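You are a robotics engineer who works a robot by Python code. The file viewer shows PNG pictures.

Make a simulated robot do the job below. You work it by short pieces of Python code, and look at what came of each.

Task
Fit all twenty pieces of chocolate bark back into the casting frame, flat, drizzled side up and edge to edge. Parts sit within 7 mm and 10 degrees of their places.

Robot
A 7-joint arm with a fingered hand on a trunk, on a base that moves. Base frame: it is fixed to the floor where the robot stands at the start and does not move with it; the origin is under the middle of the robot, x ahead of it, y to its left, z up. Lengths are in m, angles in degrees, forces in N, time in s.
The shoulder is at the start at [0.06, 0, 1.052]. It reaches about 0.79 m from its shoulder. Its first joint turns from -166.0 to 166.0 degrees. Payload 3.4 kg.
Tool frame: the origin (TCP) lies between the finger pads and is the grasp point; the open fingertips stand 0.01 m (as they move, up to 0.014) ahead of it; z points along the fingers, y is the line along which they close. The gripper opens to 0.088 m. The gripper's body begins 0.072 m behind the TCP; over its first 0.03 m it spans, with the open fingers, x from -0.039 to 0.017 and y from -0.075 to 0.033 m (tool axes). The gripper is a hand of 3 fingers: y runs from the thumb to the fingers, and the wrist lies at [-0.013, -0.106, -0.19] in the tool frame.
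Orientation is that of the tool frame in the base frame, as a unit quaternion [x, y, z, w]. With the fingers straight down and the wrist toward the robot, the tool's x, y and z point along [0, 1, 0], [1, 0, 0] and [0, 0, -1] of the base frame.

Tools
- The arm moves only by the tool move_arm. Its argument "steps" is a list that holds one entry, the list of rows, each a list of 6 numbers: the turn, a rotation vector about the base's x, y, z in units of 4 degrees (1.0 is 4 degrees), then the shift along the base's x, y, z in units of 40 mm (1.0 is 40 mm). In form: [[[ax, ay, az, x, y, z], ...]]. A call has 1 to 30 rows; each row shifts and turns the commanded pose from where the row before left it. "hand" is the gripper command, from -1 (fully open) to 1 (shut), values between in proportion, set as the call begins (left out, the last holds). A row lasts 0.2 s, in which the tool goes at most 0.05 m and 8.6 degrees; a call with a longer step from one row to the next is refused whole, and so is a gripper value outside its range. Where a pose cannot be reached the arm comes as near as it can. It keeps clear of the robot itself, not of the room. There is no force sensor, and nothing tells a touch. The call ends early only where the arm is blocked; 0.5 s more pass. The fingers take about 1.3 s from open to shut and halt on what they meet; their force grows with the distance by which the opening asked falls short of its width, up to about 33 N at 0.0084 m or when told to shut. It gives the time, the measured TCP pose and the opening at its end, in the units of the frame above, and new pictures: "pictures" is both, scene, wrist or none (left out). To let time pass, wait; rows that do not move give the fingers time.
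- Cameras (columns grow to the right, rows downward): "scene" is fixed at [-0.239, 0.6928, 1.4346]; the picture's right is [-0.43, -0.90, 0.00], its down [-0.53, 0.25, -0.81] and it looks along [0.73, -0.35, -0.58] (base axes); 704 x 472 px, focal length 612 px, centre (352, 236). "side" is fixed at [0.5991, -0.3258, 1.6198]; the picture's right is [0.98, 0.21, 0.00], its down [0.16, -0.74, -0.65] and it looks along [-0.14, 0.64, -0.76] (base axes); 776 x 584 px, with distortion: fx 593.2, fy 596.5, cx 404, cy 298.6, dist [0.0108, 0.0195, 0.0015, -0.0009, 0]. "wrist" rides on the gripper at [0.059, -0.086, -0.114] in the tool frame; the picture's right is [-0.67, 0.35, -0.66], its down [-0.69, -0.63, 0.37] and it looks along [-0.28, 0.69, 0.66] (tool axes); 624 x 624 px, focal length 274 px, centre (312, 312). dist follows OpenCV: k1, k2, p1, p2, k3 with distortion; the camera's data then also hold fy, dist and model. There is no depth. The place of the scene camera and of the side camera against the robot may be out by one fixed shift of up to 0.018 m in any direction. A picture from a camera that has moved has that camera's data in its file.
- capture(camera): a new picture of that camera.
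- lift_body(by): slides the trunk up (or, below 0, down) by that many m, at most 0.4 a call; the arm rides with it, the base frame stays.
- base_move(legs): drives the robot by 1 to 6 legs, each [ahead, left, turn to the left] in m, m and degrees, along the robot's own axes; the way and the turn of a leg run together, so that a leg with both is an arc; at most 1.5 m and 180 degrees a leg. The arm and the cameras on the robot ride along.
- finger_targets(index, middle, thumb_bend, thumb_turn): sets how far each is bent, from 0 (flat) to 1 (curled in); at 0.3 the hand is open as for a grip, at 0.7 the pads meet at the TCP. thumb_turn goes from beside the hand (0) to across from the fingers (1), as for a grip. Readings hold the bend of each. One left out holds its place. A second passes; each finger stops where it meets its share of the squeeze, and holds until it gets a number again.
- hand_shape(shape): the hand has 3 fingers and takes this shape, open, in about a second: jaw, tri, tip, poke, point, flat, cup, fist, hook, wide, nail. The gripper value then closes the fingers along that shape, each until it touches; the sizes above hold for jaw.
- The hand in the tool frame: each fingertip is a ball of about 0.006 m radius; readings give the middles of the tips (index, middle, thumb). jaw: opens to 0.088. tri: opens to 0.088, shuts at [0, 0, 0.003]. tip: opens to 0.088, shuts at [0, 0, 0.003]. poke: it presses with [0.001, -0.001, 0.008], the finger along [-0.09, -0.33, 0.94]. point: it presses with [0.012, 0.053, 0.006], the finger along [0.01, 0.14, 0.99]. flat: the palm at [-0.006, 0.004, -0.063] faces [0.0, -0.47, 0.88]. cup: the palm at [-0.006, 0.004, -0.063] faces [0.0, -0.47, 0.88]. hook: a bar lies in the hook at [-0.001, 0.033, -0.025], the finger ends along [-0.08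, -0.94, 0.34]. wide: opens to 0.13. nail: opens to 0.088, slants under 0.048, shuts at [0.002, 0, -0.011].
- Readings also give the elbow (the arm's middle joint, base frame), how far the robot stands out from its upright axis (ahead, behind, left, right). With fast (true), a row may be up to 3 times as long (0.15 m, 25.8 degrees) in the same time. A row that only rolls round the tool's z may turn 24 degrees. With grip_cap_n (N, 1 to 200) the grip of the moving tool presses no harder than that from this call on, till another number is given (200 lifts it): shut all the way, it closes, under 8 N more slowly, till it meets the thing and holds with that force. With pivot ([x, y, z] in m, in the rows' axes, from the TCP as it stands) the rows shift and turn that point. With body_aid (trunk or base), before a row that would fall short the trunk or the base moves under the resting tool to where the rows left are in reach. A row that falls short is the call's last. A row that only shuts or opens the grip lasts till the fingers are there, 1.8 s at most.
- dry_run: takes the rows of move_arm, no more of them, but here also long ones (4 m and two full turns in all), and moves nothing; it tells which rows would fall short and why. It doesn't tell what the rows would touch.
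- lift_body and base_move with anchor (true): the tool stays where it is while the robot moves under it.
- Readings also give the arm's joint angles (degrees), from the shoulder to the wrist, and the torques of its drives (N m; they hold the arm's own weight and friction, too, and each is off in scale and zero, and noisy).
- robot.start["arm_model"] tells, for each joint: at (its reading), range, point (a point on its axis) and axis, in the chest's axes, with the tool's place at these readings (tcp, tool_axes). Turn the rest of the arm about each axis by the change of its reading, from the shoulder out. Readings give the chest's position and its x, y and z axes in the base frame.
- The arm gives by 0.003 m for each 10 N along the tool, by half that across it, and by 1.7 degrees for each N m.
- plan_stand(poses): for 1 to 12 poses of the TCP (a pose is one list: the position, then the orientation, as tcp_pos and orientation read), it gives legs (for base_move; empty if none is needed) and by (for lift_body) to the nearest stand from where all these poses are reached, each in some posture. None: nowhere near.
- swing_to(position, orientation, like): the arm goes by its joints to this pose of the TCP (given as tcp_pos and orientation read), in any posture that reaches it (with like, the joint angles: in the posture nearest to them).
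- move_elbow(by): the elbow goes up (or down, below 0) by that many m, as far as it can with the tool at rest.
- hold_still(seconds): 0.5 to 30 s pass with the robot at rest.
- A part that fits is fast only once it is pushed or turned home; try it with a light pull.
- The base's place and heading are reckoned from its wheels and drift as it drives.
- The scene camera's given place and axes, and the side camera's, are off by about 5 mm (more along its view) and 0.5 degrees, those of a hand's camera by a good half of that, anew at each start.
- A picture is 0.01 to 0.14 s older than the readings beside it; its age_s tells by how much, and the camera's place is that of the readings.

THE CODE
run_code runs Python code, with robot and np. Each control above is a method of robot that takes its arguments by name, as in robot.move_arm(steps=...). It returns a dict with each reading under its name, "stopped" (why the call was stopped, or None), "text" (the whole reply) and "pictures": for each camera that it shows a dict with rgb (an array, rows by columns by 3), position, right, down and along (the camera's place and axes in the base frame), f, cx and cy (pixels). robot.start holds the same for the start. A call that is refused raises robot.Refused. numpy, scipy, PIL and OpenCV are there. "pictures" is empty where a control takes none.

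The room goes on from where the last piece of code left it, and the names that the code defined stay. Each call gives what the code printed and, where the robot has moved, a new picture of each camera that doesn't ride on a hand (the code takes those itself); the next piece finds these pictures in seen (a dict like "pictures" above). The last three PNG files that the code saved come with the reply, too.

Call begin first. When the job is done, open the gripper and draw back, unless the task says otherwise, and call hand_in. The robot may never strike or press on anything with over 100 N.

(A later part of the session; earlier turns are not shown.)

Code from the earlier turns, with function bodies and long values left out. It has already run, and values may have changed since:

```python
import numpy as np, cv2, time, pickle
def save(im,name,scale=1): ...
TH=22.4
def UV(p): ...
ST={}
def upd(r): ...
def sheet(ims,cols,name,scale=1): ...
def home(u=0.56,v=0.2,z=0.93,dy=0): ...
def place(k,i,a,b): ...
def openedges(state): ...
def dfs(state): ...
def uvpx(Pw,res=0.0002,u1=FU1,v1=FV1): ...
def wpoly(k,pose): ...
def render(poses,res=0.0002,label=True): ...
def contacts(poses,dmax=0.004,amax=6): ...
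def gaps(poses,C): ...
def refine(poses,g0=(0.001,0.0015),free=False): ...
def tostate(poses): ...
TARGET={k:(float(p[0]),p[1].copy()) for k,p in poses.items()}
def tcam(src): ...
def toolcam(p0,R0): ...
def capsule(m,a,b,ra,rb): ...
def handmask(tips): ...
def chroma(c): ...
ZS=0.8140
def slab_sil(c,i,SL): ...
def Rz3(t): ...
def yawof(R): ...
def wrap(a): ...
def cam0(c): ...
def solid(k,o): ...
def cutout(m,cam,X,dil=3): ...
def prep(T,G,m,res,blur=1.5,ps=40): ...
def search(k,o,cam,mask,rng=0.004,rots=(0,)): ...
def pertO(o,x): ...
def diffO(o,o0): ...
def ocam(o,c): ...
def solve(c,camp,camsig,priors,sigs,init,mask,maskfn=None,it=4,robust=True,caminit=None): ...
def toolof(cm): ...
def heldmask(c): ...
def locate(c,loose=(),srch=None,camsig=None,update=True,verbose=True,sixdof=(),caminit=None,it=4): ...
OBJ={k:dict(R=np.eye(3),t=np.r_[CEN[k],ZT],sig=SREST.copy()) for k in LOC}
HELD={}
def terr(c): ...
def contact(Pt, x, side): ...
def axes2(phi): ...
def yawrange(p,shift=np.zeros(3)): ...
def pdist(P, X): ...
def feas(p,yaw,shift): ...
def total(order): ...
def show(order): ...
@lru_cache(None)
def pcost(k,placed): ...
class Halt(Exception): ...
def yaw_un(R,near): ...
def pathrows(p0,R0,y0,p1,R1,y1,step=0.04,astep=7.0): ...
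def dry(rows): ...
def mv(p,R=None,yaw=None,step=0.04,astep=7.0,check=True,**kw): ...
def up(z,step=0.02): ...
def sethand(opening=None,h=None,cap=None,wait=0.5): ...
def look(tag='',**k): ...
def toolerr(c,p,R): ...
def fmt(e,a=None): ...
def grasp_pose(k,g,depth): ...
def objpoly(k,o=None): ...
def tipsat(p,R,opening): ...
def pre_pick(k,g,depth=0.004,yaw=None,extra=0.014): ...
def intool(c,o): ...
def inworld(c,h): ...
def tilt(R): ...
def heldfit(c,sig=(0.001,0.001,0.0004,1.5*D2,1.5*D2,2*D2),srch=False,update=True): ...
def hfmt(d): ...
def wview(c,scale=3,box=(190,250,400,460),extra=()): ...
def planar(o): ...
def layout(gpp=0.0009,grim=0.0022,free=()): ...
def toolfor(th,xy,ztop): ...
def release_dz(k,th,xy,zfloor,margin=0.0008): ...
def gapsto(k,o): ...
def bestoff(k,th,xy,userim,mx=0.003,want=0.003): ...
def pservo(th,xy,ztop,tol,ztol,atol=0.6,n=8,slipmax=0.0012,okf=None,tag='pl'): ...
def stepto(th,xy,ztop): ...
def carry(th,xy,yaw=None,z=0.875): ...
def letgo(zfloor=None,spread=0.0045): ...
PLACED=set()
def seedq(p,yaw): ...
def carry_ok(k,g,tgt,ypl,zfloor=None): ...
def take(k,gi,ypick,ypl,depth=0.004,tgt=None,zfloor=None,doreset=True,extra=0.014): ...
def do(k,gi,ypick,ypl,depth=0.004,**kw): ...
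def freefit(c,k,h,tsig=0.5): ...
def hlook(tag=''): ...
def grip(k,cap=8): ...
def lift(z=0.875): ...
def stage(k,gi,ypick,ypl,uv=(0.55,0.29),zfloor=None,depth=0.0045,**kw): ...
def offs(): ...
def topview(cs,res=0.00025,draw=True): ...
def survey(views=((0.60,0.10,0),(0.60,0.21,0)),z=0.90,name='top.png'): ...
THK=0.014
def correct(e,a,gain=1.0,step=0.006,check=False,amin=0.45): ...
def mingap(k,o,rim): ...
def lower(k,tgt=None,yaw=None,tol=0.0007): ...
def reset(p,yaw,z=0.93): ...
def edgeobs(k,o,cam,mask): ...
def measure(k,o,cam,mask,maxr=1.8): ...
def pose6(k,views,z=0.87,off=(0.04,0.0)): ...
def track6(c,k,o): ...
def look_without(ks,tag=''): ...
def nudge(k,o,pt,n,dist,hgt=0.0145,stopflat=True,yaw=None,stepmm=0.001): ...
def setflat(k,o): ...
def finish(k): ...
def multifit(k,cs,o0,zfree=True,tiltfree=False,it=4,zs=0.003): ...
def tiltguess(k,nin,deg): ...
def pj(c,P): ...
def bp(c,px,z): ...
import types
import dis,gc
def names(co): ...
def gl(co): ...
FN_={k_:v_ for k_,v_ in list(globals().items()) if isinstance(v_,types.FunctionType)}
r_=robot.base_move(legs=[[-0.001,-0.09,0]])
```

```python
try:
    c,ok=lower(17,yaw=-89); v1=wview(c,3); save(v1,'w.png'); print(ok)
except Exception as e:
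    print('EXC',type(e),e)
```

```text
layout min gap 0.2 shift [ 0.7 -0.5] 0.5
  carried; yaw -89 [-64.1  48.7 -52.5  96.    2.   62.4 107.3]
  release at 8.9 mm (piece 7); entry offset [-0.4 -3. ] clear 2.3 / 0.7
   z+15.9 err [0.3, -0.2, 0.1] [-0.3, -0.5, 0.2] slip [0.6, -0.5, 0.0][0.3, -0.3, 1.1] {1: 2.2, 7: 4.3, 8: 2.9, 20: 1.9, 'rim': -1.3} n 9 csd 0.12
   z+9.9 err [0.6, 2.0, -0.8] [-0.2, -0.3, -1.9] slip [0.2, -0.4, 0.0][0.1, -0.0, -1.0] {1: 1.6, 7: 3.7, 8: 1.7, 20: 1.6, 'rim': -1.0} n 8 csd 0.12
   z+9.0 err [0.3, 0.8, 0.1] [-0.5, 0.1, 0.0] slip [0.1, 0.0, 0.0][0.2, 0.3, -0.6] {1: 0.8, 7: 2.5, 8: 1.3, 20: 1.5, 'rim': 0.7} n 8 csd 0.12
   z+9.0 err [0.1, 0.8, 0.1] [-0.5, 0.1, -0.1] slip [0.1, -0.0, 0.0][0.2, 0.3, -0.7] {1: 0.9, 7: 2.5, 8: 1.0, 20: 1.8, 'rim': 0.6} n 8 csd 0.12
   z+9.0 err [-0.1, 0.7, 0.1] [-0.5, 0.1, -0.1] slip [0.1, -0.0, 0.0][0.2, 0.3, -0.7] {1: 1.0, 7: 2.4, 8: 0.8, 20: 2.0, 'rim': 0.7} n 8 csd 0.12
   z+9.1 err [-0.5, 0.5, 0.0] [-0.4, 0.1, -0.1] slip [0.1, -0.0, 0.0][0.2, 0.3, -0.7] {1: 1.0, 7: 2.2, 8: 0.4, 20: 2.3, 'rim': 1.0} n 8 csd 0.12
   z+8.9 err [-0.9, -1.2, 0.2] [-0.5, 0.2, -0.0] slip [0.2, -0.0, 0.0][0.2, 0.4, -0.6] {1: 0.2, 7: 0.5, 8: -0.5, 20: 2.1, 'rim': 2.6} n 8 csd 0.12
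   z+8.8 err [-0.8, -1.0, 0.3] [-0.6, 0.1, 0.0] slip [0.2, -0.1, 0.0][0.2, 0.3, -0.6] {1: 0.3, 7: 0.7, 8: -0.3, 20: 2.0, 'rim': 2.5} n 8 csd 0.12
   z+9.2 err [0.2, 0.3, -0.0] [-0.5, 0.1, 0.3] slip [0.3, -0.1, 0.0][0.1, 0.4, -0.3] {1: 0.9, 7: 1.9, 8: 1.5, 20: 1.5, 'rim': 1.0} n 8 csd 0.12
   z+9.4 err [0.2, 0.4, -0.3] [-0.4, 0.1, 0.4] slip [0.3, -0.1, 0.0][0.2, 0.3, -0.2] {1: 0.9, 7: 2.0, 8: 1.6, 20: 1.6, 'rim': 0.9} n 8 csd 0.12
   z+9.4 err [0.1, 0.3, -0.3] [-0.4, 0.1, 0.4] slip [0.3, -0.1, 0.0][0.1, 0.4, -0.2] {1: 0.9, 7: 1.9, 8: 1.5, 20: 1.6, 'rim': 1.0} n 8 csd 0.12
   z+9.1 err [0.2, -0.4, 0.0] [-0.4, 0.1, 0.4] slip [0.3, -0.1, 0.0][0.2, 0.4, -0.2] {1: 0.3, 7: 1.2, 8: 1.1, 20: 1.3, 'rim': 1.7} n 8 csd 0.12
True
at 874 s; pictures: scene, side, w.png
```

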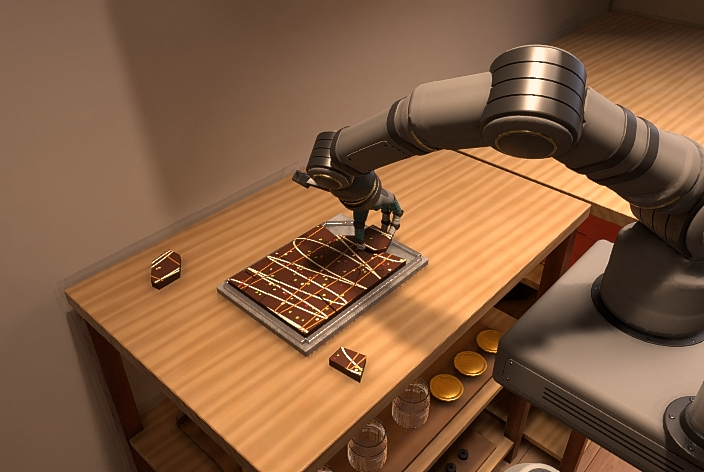

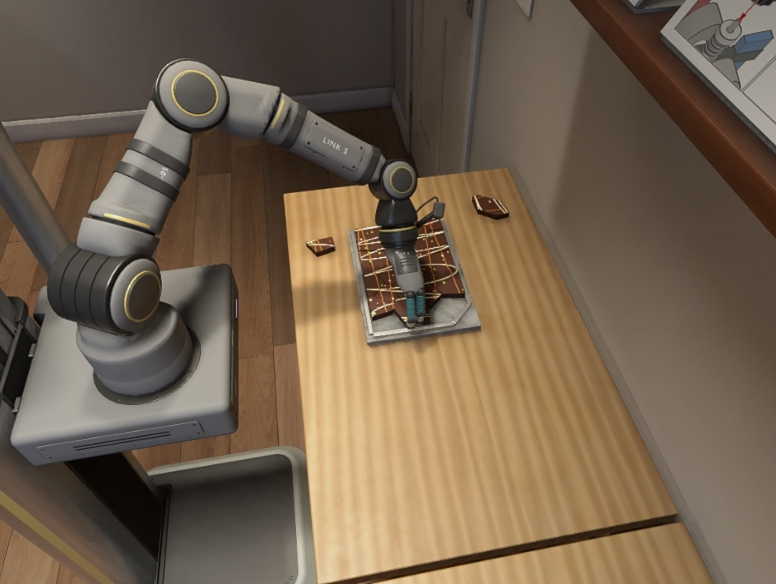

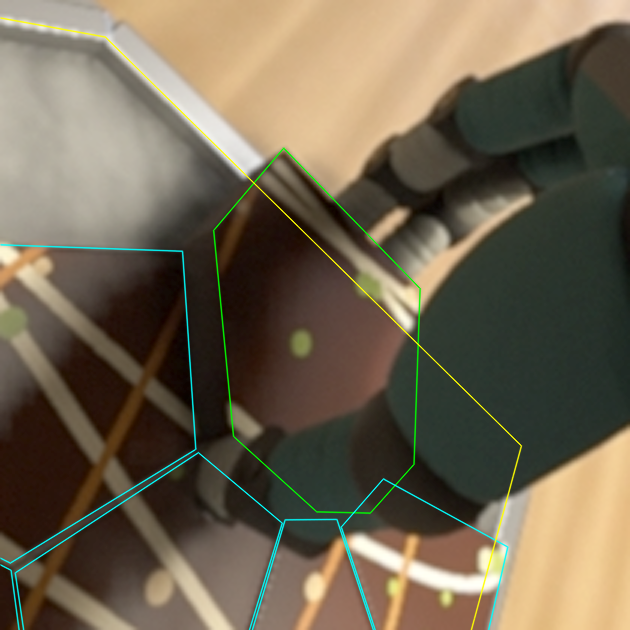

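```python
try:
    c1,c2=finish(17)
    save(wview(c2,3),'w.png')
except Exception as e:
    print('EXC',type(e),e)
```

```text
cam dev [0.2 0.4 0.6] sd [0.14 0.14 0.09] objs {1: 8, 3: 3, 6: 11, 7: 8, 8: 13, 11: 9, 14: 3, 17: 12, 19: 11, 20: 8, 0: 3, 13: 9} moved {17: ([0.1, -0.0, -0.1], 12)}
  released 17 shift [1.1, 0.0, -9.1] 0.1 after lift [1.2, -0.0, -9.1] 0.0 {1: 1.2, 7: 1.2, 8: 0.3, 20: 2.5, 'rim': 1.7} (12, 3.0187311810860082, 0.2459859822407016)
  shift in tool [1.2 0. ] | off its place [1.7, -0.1, 0.0] 0.1 | tilt 0.9 top 16.8
  !!! NOT FLAT
at 877 s; pictures: scene, side, w.png
```

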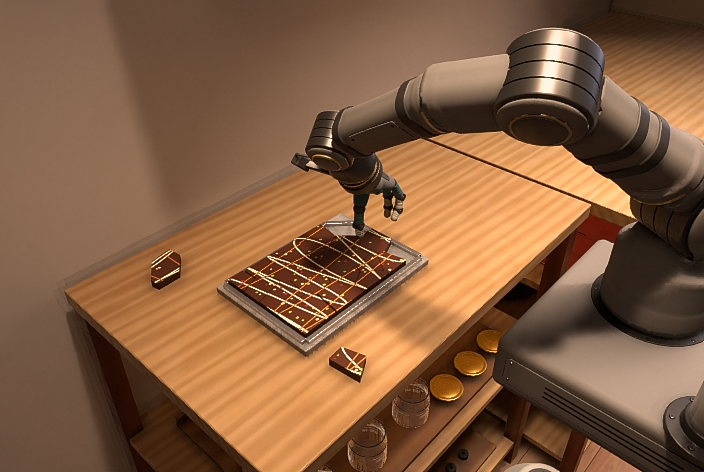

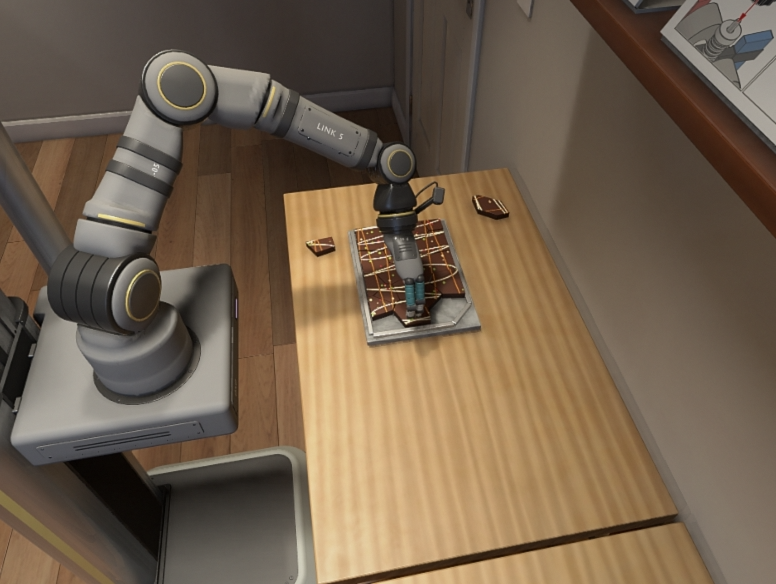

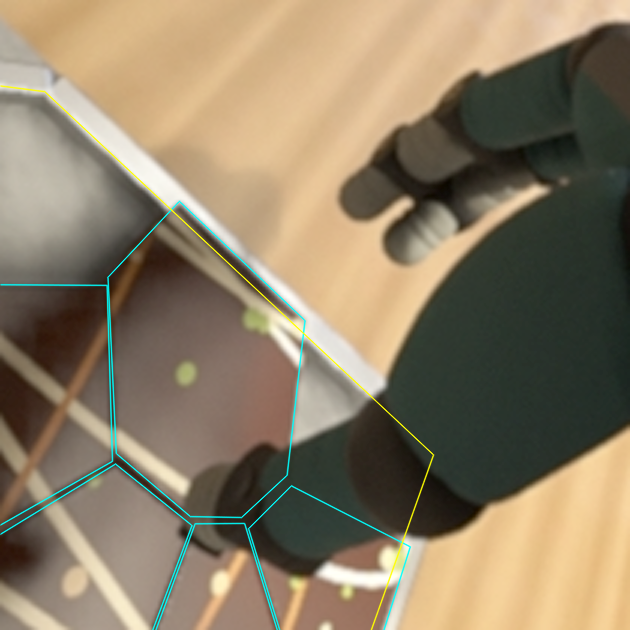

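```python
try:
    o,cs=pose6(17,(-40,30))
    print('tilt',tilt(o['R']),'top',(o['t'][2]-ZS)*1000)
    sheet([wview(c_,2,box=(150,170,450,470)) for c_ in cs],2,'w.png')
except Exception as e:
    print('EXC',type(e),e)
```

```text
17 views 2 res 1.35 tilt 0.7 bottom corners (u,v,height mm): [[598.3, 113.7, 0.1], [575.7, 141.4, -0.2], [555.4, 142.3, -0.1], [544.9, 136.1, -0.0], [539.4, 122.3, 0.1], [553.4, 87.9, 0.6], [596.3, 86.9, 0.5]] inside rim [27.7 55.6 56.7 47.4 36.7  2.2  1. ]
tilt 0.7341028441617959 top 14.204659861361213
at 882 s; pictures: scene, side, w.png
```

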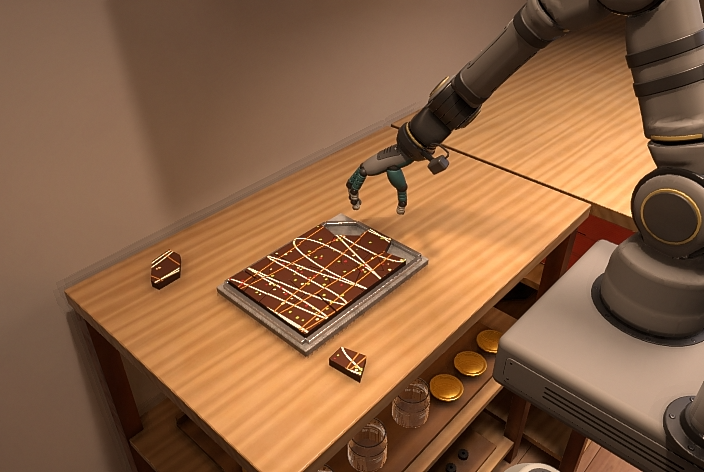

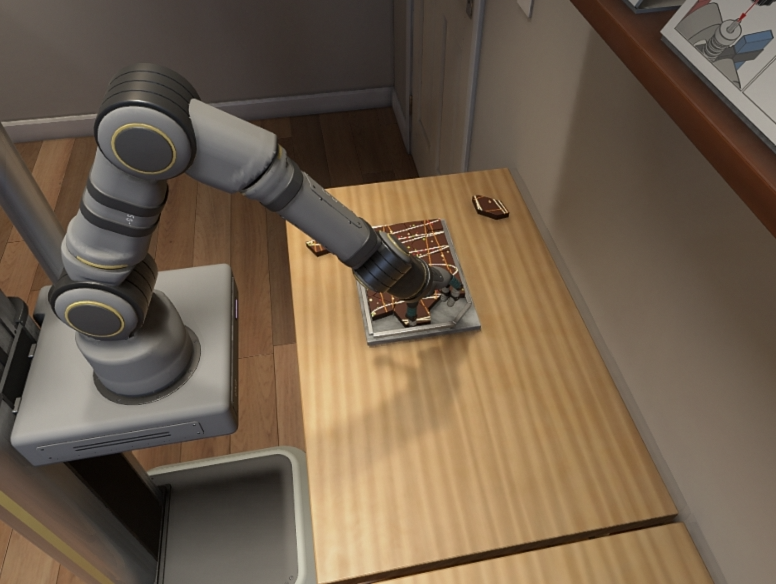

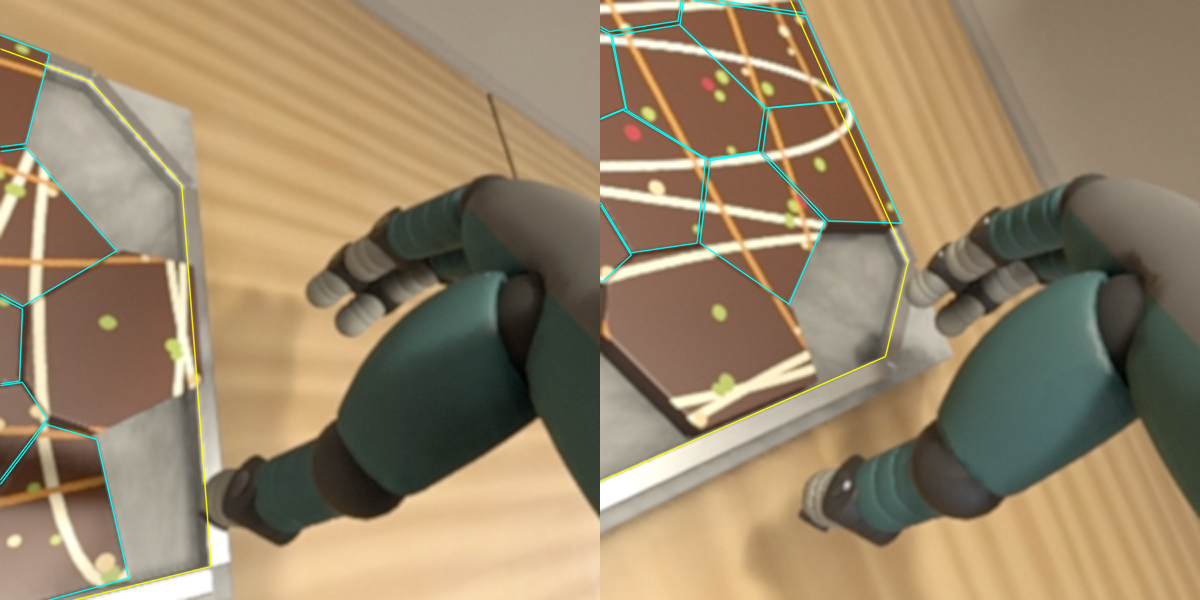

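```python
setflat(17,o); c=look(verbose=True,loose=(17,))
print(17 in PLACED, offs())
from scipy.optimize import minimize
def room(k):
    th0,xy0=TARGET[k]
    def og(x): return dict(R=Rz3(th0+x[2]*(np.pi/180 if abs(th0)<7 and False else 1)),t=np.r_[xy0+x[:2]/1000,ZS+THK])
    return og
print(TARGET[5],TARGET[4], OBJ[17].keys())
print(Rz3(1.0))
```

```text
cam dev [0.7 0.2 0.7] sd [0.11 0.07 0.1 ] objs {1: 9, 3: 16, 6: 13, 7: 9, 8: 14, 9: 5, 10: 3, 11: 10, 12: 13, 14: 19, 15: 10, 16: 16, 18: 18, 19: 12, 20: 11, 0: 5, 2: 11, 13: 9, 17: 15} moved {17: ([0.1, 0.0, -0.2], 15)}
True {1: [0.6, -0.8, 1.4], 2: [0.4, -1.2, 0.3], 3: [-0.7, -0.8, -0.1], 6: [0.9, 0.4, -0.1], 7: [-0.2, 0.4, 0.8], 8: [0.2, 0.8, -0.2], 9: [-0.7, -1.1, 0.5], 10: [0.5, 0.4, 0.5], 11: [0.6, -0.1, 0.6], 12: [-0.5, -0.0, 0.1], 13: [0.6, -1.0, -0.4], 14: [0.0, 0.3, 0.3], 15: [0.1, 1.2, -0.1], 16: [0.1, 0.4, -0.2], 17: [1.6, 0.0, -1.4], 18: [0.3, 0.8, -0.3], 19: [-0.2, -0.2, -0.1], 20: [0.3, -0.0, 1.6]}
(-3.242594756491017, array([0.4447, 0.2934])) (-1.755796552349046, array([0.5397, 0.3465])) dict_keys(['R', 't', 'sig'])
[[ 0.5403 -0.8415  0.    ]
 [ 0.8415  0.5403  0.    ]
 [ 0.      0.      1.    ]]
at 882 s; pictures: none, as the robot has not moved
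```

```python
def pocket(k,verbose=True):
    th0,xy0=TARGET[k]
    def og(x): return dict(R=Rz3(th0+np.radians(x[2])),t=np.r_[xy0+np.array(x[:2])/1000,ZS+THK])
    def mg(x):
        g=gapsto(k,og(x)); return g
    best=None
    for x0 in ([0,0,0],[0.5,-0.5,1],[-0.5,0.5,-1]):
        r_=minimize(lambda x:-min(mg(x).values()),x0,method='Nelder-Mead',options=dict(initial_simplex=np.array(x0)+np.vstack([np.zeros(3),np.eye(3)]),xatol=0.02,fatol=0.01))
        if best is None or r_.fun<best.fun: best=r_
    if verbose: print(k,'at target',mg([0,0,0]),'best',np.round(best.x,2),mg(best.x))
    return best.x
pocket(5);pocket(4)
print(gapsto(17,OBJ[17]),gapsto(20,OBJ[20]),gapsto(8,OBJ[8]),gapsto(6,OBJ[6]))
```

```text
5 at target {17: 2.1, 20: 0.3, 'rim': 1.7} best [ 0.69 -0.23  0.58] {17: 1.5, 20: 1.1, 'rim': 1.0}
4 at target {6: 1.4, 8: 1.6, 17: -0.5, 'rim': 1.6} best [1.15 0.1  1.18] {6: 0.9, 8: 2.3, 17: 0.7, 'rim': 0.7}
{1: 0.7, 7: 0.8, 8: 0.4, 20: 2.2, 'rim': 1.1} {1: 0.5, 13: 0.2, 17: 2.2, 'rim': 1.3} {6: 1.5, 7: 0.9, 17: 0.4, 19: 0.3} {3: 0.0, 8: 1.5, 19: 1.7, 'rim': 0.7}
at 882 s; pictures: none, as the robot has not moved
```

```python
try:
    r=take(5,0,101,-84,depth=0.003)
    print('taken')
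except Exception as e:
    print('EXC',type(e),e)
```

```text
pick 5 yaw 102 open 47 nearest slab 42.5 mm
   err [0.1, 0.7, -0.2] [-0.0, -0.0, 0.2] 8
  opening 27.2 [[4.7, 19.6, 2.5], [-8.6, 17.6, 2.7], [0.0, -21.6, 1.7]]
  on closing [0.2, -0.7, -0.0][-0.1, 0.1, -1.0] (11, 0.7545121592101798, 0.1993239053883345) tool moved [-0.0, -0.1, -0.1] read [0.0, 0.1, -0.1] csd 0.16
  on lifting [0.0, -0.1, -0.0][-0.2, 0.3, -0.1] (9, 0.5888391539541732, 0.2019270025684529) top z in tool 0.0 tilt 0.4 opening 27.2
taken
at 897 s; pictures: scene, side
```

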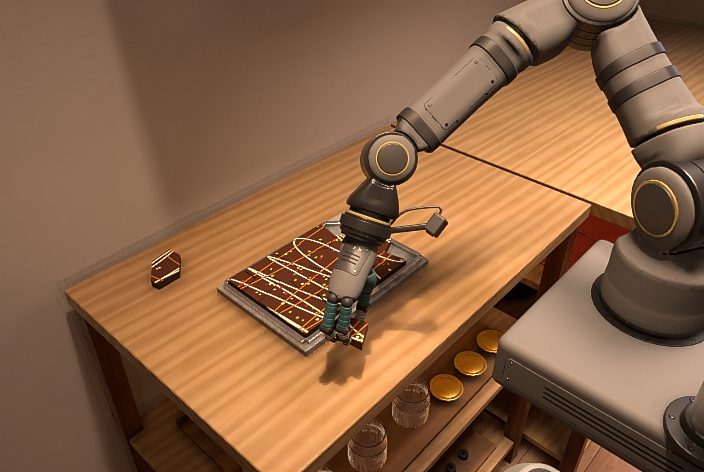

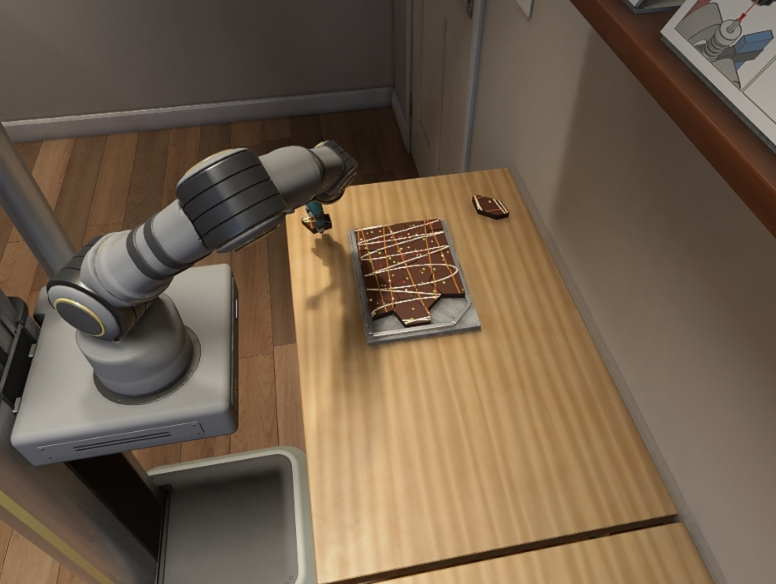

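```python
try:
    c,ok=lower(5,yaw=-84); save(wview(c,3),'w.png'); print(ok, HELD['dz'], HELD['tgt'])
except Exception as e:
    print('EXC',type(e),e)
```

```text
layout min gap 0.2 shift [1.  0.3] 0.5
  carried; yaw -85 [-26.8  26.7  -0.8 110.3 142.2 -64.2 -45.5]
  release at 9.2 mm (piece 20); entry offset [-1.1 -2.8] clear 2.9 / 0.9
   z+15.2 err [0.7, 0.5, 0.8] [0.1, 0.8, -0.2] slip [0.1, -0.6, -0.0][-0.2, 0.6, 1.9] {17: 3.9, 20: 3.3, 'rim': -1.6} n 8 csd 0.13
   z+9.7 err [-0.7, 1.8, -0.4] [-0.2, 0.0, 0.1] slip [0.3, -0.1, 0.0][0.2, -0.5, -0.5] {17: 1.1, 20: 2.3, 'rim': -0.0} n 6 csd 0.13
   z+9.5 err [0.1, 0.1, -0.1] [0.1, -0.4, 0.5] slip [0.3, 0.1, 0.0][0.1, -1.0, -0.1] {17: 1.3, 20: 1.0, 'rim': 1.9} n 8 csd 0.12
True 0.009174673373471776 (np.float64(-3.234474010827016), array([0.4456, 0.294 ]))
at 908 s; pictures: scene, side, w.png
```

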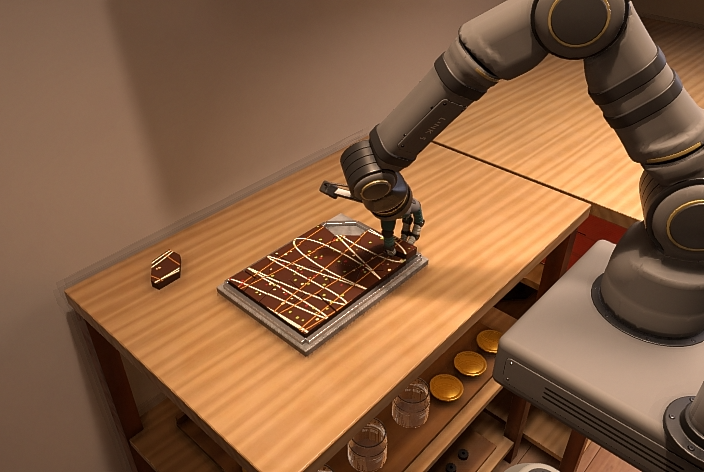

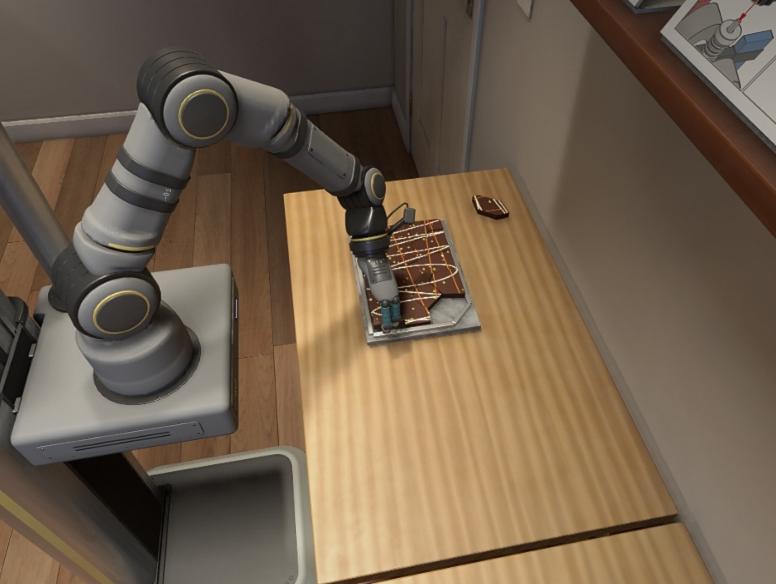

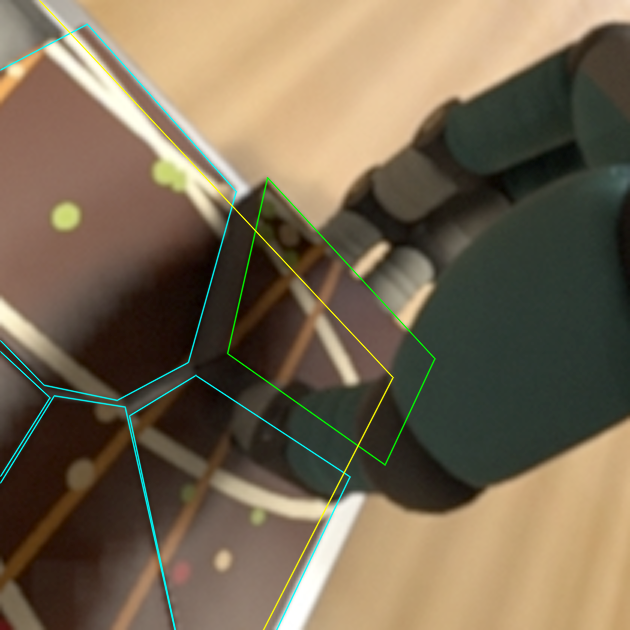

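```python
try:
    c1,c2=finish(5)
    save(wview(c2,3),'w.png')
except Exception as e:
    print('EXC',type(e),e)
```

```text
cam dev [-1.2 -1.4  0.2] sd [0.14 0.15 0.09] objs {1: 9, 5: 8, 6: 3, 7: 9, 8: 14, 11: 7, 19: 4, 20: 9, 0: 3, 13: 9, 17: 14} moved {5: ([0.0, -0.1, 0.1], 8)}
  released 5 shift [0.7, 0.6, -9.5] -1.1 after lift [0.7, 0.5, -9.5] -1.0 {17: 1.0, 20: 0.4, 'rim': 1.9} (8, 0.6925912312650013, 0.19064286271392822)
  shift in tool [ 0.8 -0.5] | off its place [1.6, 0.7, 0.0] -1.0 | tilt 1.3 top 13.9
at 912 s; pictures: scene, side, w.png
```

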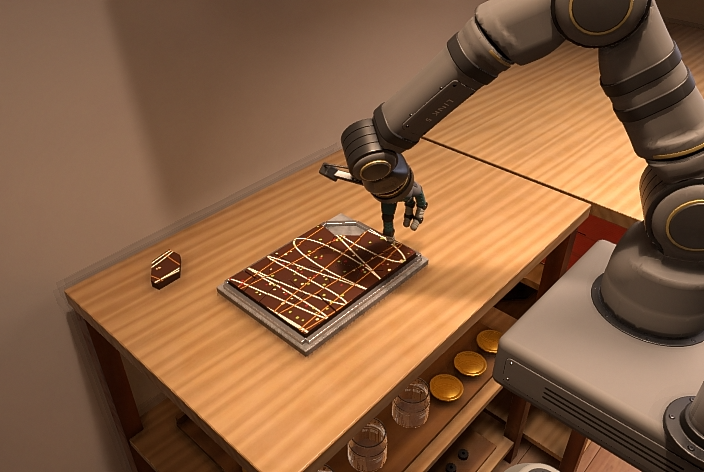

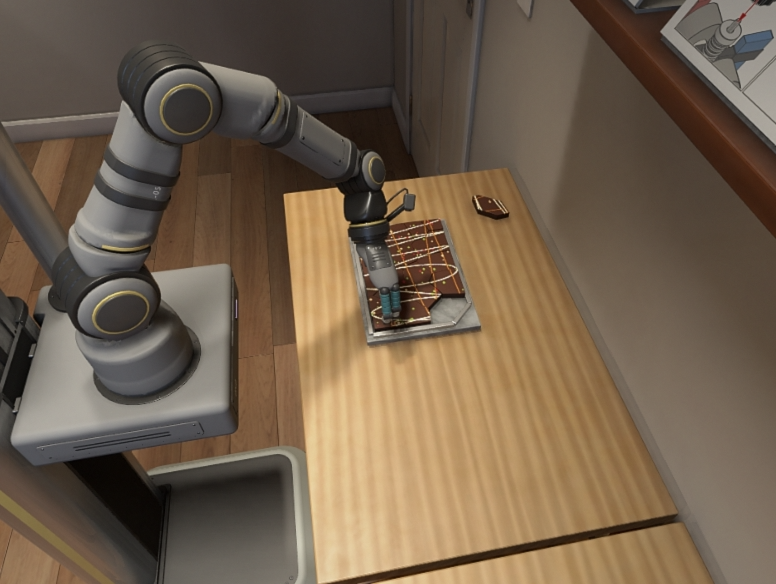

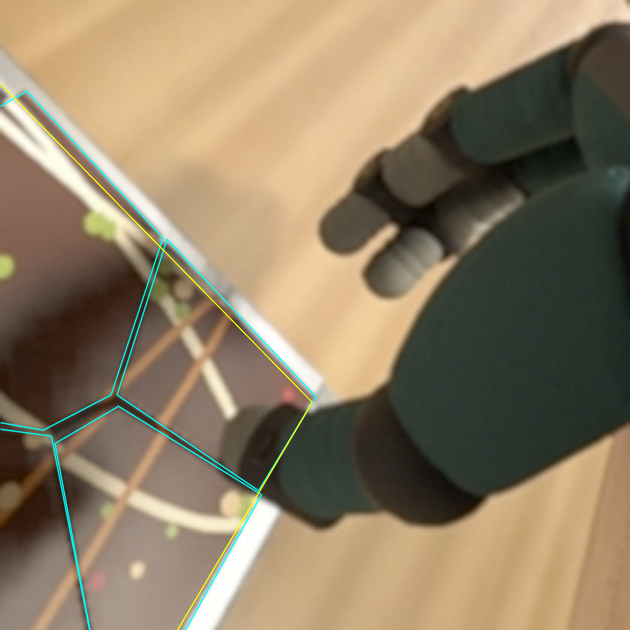

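```python
co=nudge.__code__
out=[]
for i in dis.get_instructions(co):
    if i.opname in('RESUME','PRECALL','PUSH_NULL','CACHE','POP_TOP'): continue
    out.append(('\n' if i.starts_line else '')+(i.argrepr if i.opname.startswith('LOAD') else i.opname.lower()[:9]+':'+i.argrepr))
print(' '.join(out).replace('NULL + ',''))
```

```text
make_cell:pt make_cell:n 
np asarray + NULL|self n call: np linalg norm + NULL|self n call: binary_op:/ store_der:n np degrees + NULL|self np arctan2 + NULL|self n 1 binary_su: n 0 binary_su: call: call: 90 binary_op:- store_fas:y, yaw pop_jump_:to L1 TH wrap + NULL y TH binary_op:- call: binary_op:+ jump_forw:to L2 TH yaw binary_op:+ store_fas:y Rdown + NULL y call: store_fas:R 
ST 'cp' binary_su: 2 binary_su: 0.865 compare_o:bool(<) pop_jump_:to L3 up + NULL 0.87 call: 
sethand + NULL 0.01 0.8 ('wait',) call_kw: np array + NULL|self build_lis: (0.005, 0.0113, 0.003) list_exte: call: store_fas:tip 
n pt build_tup: <code object <lambda> at 0x7f7b810f7990, file "<string>", line 13> make_func: set_funct:closure store_fas:ball 
abs + NULL y ST 'yaw' binary_su: binary_op:- call: 100 compare_o:bool(>) pop_jump_:to L4 reset + NULL ball 0 0 call: y call: 
mv + NULL ball -0.005 0.05 call: R, tip binary_op:@ binary_op:- y ('yaw',) call_kw: mv + NULL ball -0.005 hgt 0.016 binary_op:+ call: R, tip binary_op:@ binary_op:- 0.012 ('step',) call_kw: 
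hgt 0.012 binary_op:+ hgt 0.004 binary_op:+ hgt, hgt build_tup: get_iter: for_iter:to L6 store_fas:h 
look_without + NULL k build_lis: 'nudge' call: store_fas:c toolerr + NULL c, ball -0.005 h call: R, tip binary_op:@ binary_op:- R call: unpack_se: store_fas:e store_fas:a correct + NULL e a True ('check',) call_kw: jump_back:to L5 
end_for: 
-0.005 store_fas:d 
range + NULL 14 call: get_iter: extended_: for_iter:to L11 store_fas:it 
look_without + NULL k build_lis: 'nudge' call: store_fas:c, c 'tp' binary_su: c 'tR' binary_su: tip binary_op:@ binary_op:+ store_fas:b b None 2 binary_sl: pt binary_op:- n binary_op:@ RB binary_op:+ store_fas:dn track6 + NULL c, k o call: unpack_se: store_fas:o store_fas:m z3 + NULL LOC k binary_su: THK unary_neg: call: o 'R' binary_su: T binary_op:@ o 't' binary_su: binary_op:+ store_fas:X 
print + NULL '   ball in %.1f h %.1f | tilt %.1f top z %.1f res %.1f' dn 1000 binary_op:* b 2 binary_su: ZS binary_op:- 1000 binary_op:* tilt + NULL o 'R' binary_su: call: o 't' binary_su: 2 binary_su: ZS binary_op:- 1000 binary_op:* m build_tup: binary_op:% 'off' fmt + NULL np r_ o 't' binary_su: None 2 binary_sl: TARGET k binary_su: 1 binary_su: binary_op:- 0 build_tup: binary_su: call: 'rim %.1f' sdist + NULL FR X call: min + NULL|self call: 1000 binary_op:* binary_op:% call: 
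stopflat to_bool: pop_jump_:to L8 tilt + NULL o 'R' binary_su: call: 3 compare_o:bool(<) pop_jump_:to L9 dn dist 0.0003 binary_op:- compare_o:bool(>) pop_jump_:to L10 jump_forw:to L12 
min + NULL dist max + NULL dn stepmm binary_op:+ -0.0012 call: call: store_fas:d toolerr + NULL c, ball d hgt call: R, tip binary_op:@ binary_op:- R call: unpack_se: store_fas:e store_fas:a correct + NULL e a 0 binary_op:* call: extended_: jump_back:to L7 
end_for: 
wview + NULL c 3 (130, 230, 400, 470) call: store_fas:v 
mv + NULL ST 'cp' binary_su: np r_ n unary_neg: 0.005 binary_op:* 0.001 build_tup: binary_su: binary_op:+ 0.003 False ('step', 'check') call_kw: up + NULL 0.86 0.01 ('step',) call_kw: 
o v build_tup: return_va:
at 912 s; pictures: none, as the robot has not moved
```

```python
up(0.87)
c=look(verbose=True,loose=(5,))
P17=objpoly(17); U17=np.array([UV(np.r_[p[:2],0])[:2] for p in P17]); print(np.round(U17*1000,1))
a_,b_=P17[0][:2],P17[-1][:2]
pt=a_+(b_-a_)*0.3
t_=(b_-a_)/np.linalg.norm(b_-a_); n_=np.array([-t_[1],t_[0]]); 
if n_@(OBJ[17]['t'][:2]-pt)<0: n_=-n_
print(np.round(UV(np.r_[pt,0]),4), np.degrees(np.arctan2(n_[1],n_[0]))-TH, ST['yaw']-TH)
```

```text
cam dev [-0.7  0.3  0.3] sd [0.14 0.15 0.09] objs {1: 9, 5: 8, 6: 3, 7: 9, 8: 14, 11: 7, 19: 4, 20: 10, 0: 3, 2: 1, 13: 9, 17: 15} moved {5: ([0.0, -0.0, -0.0], 8)}
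[[598.8 113.9]
 [576.2 141.7]
 [555.8 142.6]
 [545.4 136.3]
 [539.8 122.5]
 [553.8  88.1]
 [596.7  87.2]]
[0.5981 0.1059] -184.4012582253208 -85.5295791999659
at 913 s; pictures: scene, side
```

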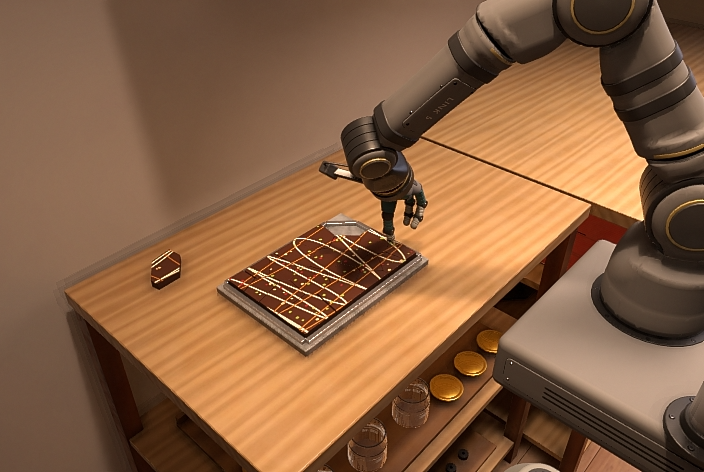

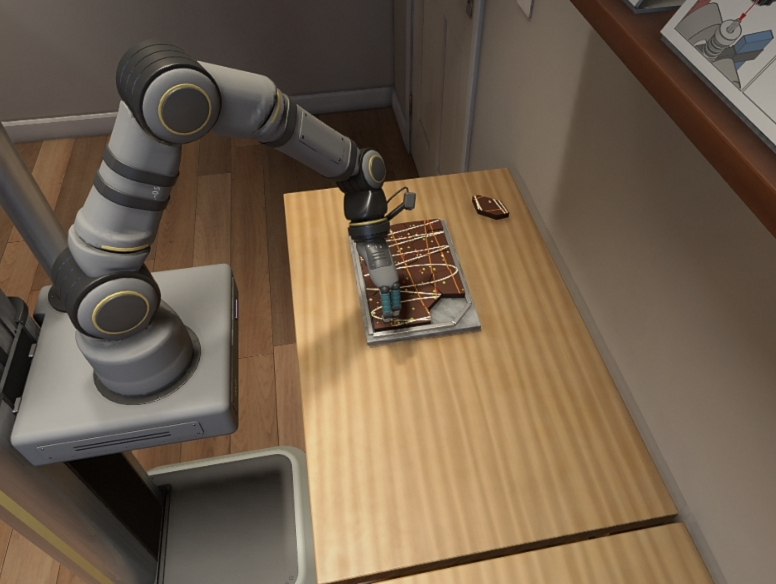

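```python
try:
    o,v=nudge(17,dict(OBJ[17]),pt,n_,0.002,hgt=0.014,stopflat=False)
    save(v,'w.png')
    setflat(17,o)
    for k_ in (5,17,20,1): OBJ[k_]=dict(OBJ[k_])
    c=look(verbose=True,loose=(17,5,20,1))
    print(offs()); pocket(4)
except Exception as e:
    print('EXC',type(e),e)
```

```text
ball in -5.0 h 14.4 | tilt 0.5 top z 15.6 res 0.9 off [1.4, -1.4, 0.0] rim 0.2
   ball in -1.3 h 13.9 | tilt 0.7 top z 15.5 res 1.0 off [1.4, -1.3, 0.0] rim 0.4
   ball in -0.7 h 14.4 | tilt 0.9 top z 15.9 res 0.8 off [1.2, -1.6, 0.0] rim 0.0
   ball in 0.7 h 13.7 | tilt 0.9 top z 15.5 res 0.9 off [0.5, -1.3, 0.0] rim 0.3
   ball in 2.6 h 13.5 | tilt 0.9 top z 15.2 res 0.9 off [-1.3, -1.0, 0.0] rim 0.4
  cam dev [-0.2  0.3 -1.1] sd [0.2  0.16 0.19] objs {1: 9, 3: 5, 5: 11, 6: 2, 7: 9, 8: 12, 11: 10, 14: 8, 19: 12, 20: 11, 2: 10, 13: 9, 17: 15} moved {1: ([-0.1, 0.1, -0.1], 9), 5: ([-0.1, 0.1, -0.0], 11), 20: ([-0.1, 0.1, -0.0], 11), 17: ([0.4, 1.2, -1.6], 15)}
{1: [0.0, -0.1, 0.2], 2: [0.5, -1.4, 0.1], 3: [-0.8, -1.0, -0.1], 5: [0.1, 0.3, -1.3], 6: [0.8, 0.3, -0.1], 7: [-0.2, 0.4, 0.6], 8: [0.3, 0.7, -0.3], 9: [-0.7, -1.1, 0.5], 10: [0.6, 0.4, 0.6], 11: [0.6, -0.3, 0.8], 12: [-0.5, -0.0, 0.1], 13: [0.6, -0.1, -0.6], 14: [0.1, 0.2, 0.2], 15: [0.1, 1.1, -0.1], 16: [0.1, 0.3, -0.1], 17: [-0.9, 0.2, -2.2], 18: [0.2, 0.6, -0.2], 19: [-0.2, -0.3, -0.1], 20: [-0.0, 0.7, 0.6]}
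4 at target {6: 1.3, 8: 1.5, 17: 1.9, 'rim': 1.6} best [ 0.1  -0.21  0.13] {6: 1.5, 8: 1.7, 17: 2.0, 'rim': 1.5}
at 928 s; pictures: scene, side, w.png
```

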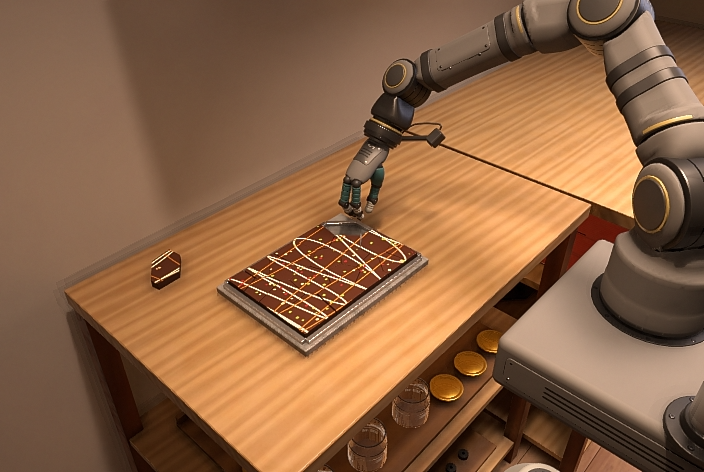

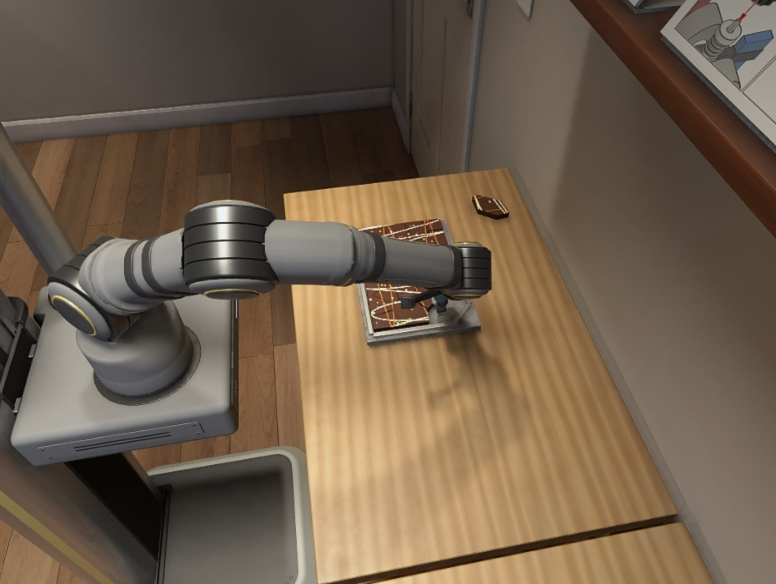

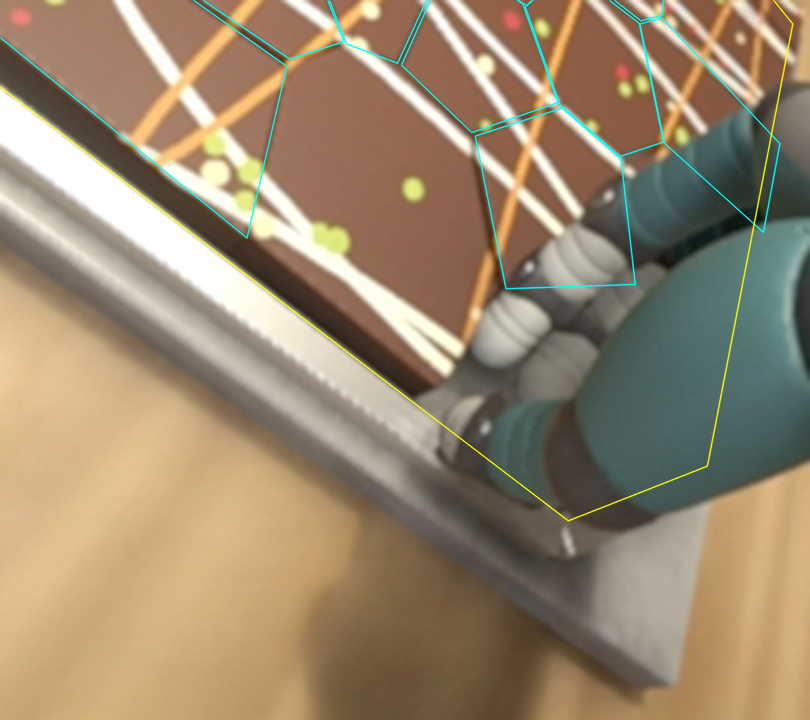

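```python
home(0.57,0.12,0.93,10)
r_=robot.base_move(legs=[[-0.001,0.16,0]]); upd(r_); print(r_['stopped'], r_['robot x, y, heading'], np.round(UV(np.r_[r_['robot x, y, heading'][:2],0]),3))
ST['cp']=ST['p'].copy()
home(0.58,0.12,0.90,10)
c=look(verbose=True)
print(np.round(UV(OBJ[4]['t']),3))
```

```text
None [0.0176, 0.2147, 22.7] [0.098 0.192]
  cam dev [0.5 1.3 0.2] sd [0.12 0.11 0.09] objs {1: 9, 3: 16, 5: 11, 6: 13, 7: 9, 8: 14, 9: 6, 10: 6, 11: 10, 12: 13, 14: 19, 15: 10, 16: 15, 18: 4, 19: 12, 20: 11, 0: 1, 2: 7, 13: 9, 17: 15} moved {}
[0.782 0.376]
at 935 s; pictures: scene, side
```

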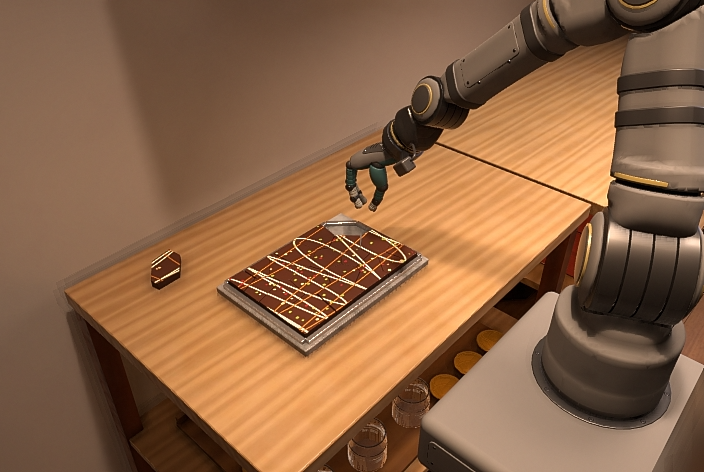

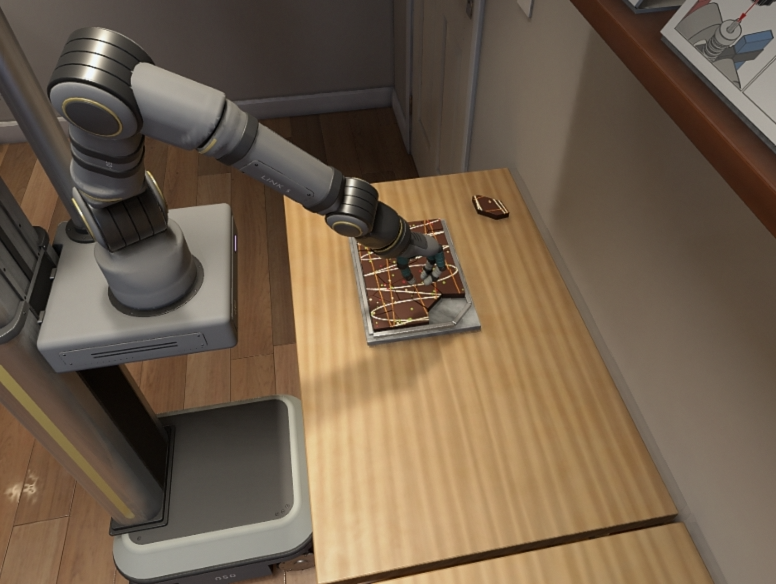

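```python
try:
    r=take(4,2,0,-100,depth=0.003)
    print('taken'); save(wview(ST['c'],3),'w.png')
except Exception as e:
    print('EXC',type(e),e)
```

```text
pick 4 yaw -0 open 72 nearest slab 58.0 mm
   err [-0.1, 2.2, -0.5] [0.0, -0.0, -0.0] 8
   err [-0.5, -1.7, 1.5] [-0.2, -0.1, 0.1] 10
   err [0.0, -0.6, -0.2] [-0.2, -0.1, 0.1] 10
  opening 52.3 [[5.4, 27.6, 3.2], [-8.2, 30.0, 3.6], [0.2, -34.9, 3.4]]
  on closing [0.0, -2.3, -0.0][-0.3, 0.1, 1.7] (15, 1.144834824149687, 0.26334706638144795) tool moved [-0.7, -0.9, 0.2] read [0.0, 0.0, -0.2] csd 0.60
  on lifting [-0.6, 0.1, -0.0][0.0, 0.1, -0.9] (11, 1.0184616978960888, 0.27653490684570686) top z in tool 0.0 tilt 0.2 opening 50.0
taken
at 952 s; pictures: scene, side, w.png
```

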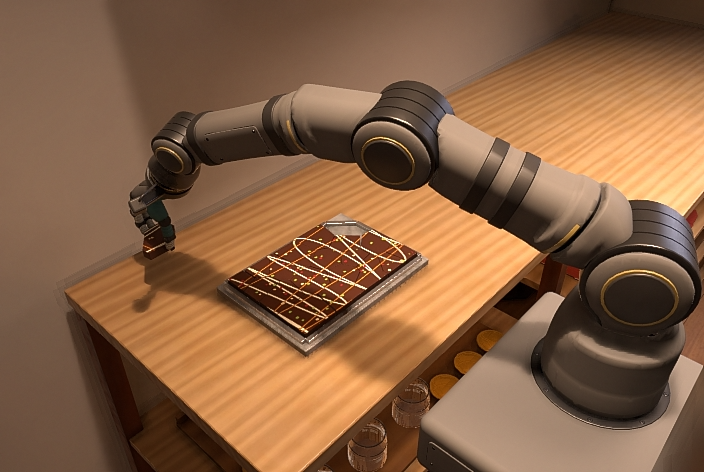

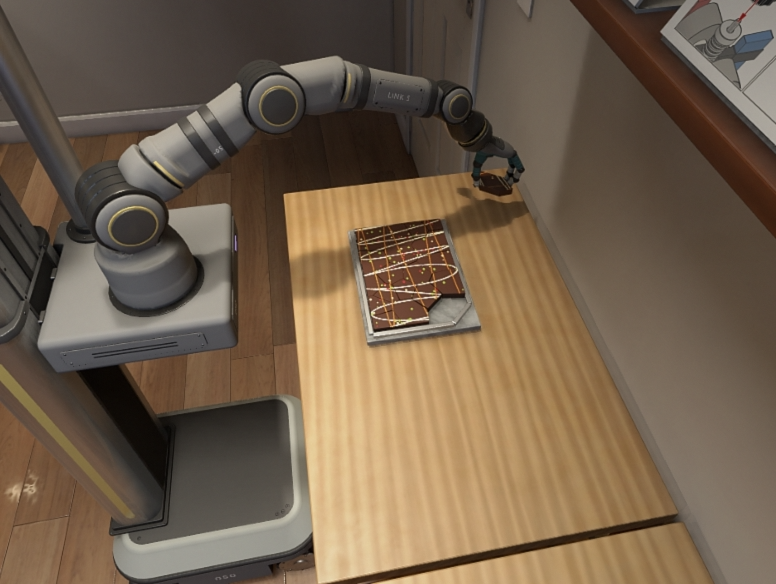

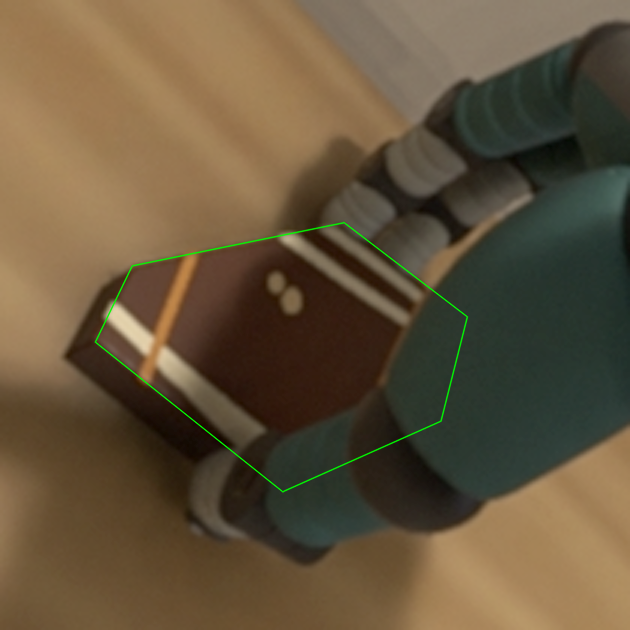

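```python
try:
    c,ok=lower(4,yaw=-100); save(wview(c,3),'w.png'); print(ok, HELD['dz'], HELD['tgt'])
except Exception as e:
    print('EXC',type(e),e)
```

```text
layout min gap 0.6 shift [-0.7  0.4] -0.5
  carried; yaw -101 [-36.3  58.  -53.2  80.2   7.   63.6  95.9]
  release at 9.2 mm (piece 6); entry offset [ 1.8 -2.4] clear 3.0 / 1.4
   z+15.7 err [1.7, 0.7, 0.3] [0.1, 0.2, -0.0] slip [0.5, -0.4, 0.0][-0.1, -0.0, 1.2] {6: 4.2, 8: 2.9, 17: 1.7, 'rim': -1.0} n 12 csd 0.14
   z+15.4 err [-0.5, -0.4, 0.6] [0.1, 0.2, -0.1] slip [0.5, -0.4, 0.0][-0.1, -0.0, 1.2] {6: 2.7, 8: 3.6, 17: 3.9, 'rim': -0.6} n 13 csd 0.14
   z+9.6 err [0.3, 1.6, -0.3] [-0.5, 0.1, -0.9] slip [0.0, -0.3, 0.0][0.5, 0.0, 0.3] {6: 2.1, 8: 1.7, 17: 1.3, 'rim': 0.4} n 12 csd 0.14
   z+10.6 err [0.3, -1.1, -1.2] [-0.2, -0.1, 0.6] slip [-0.1, -0.6, 0.0][0.1, -0.0, 1.0] {6: 0.1, 8: -0.0, 17: 1.0, 'rim': 2.5} n 13 csd 0.15
   z+9.5 err [0.5, 0.1, -0.1] [-0.1, -0.0, 0.0] slip [-0.0, -0.6, 0.0][0.1, 0.0, 0.9] {6: 1.2, 8: 0.8, 17: 1.0, 'rim': 2.0} n 12 csd 0.14
True 0.009157708078428306 (np.float64(-1.7637100266192611), array([0.5389, 0.3467]))
at 962 s; pictures: scene, side, w.png
```

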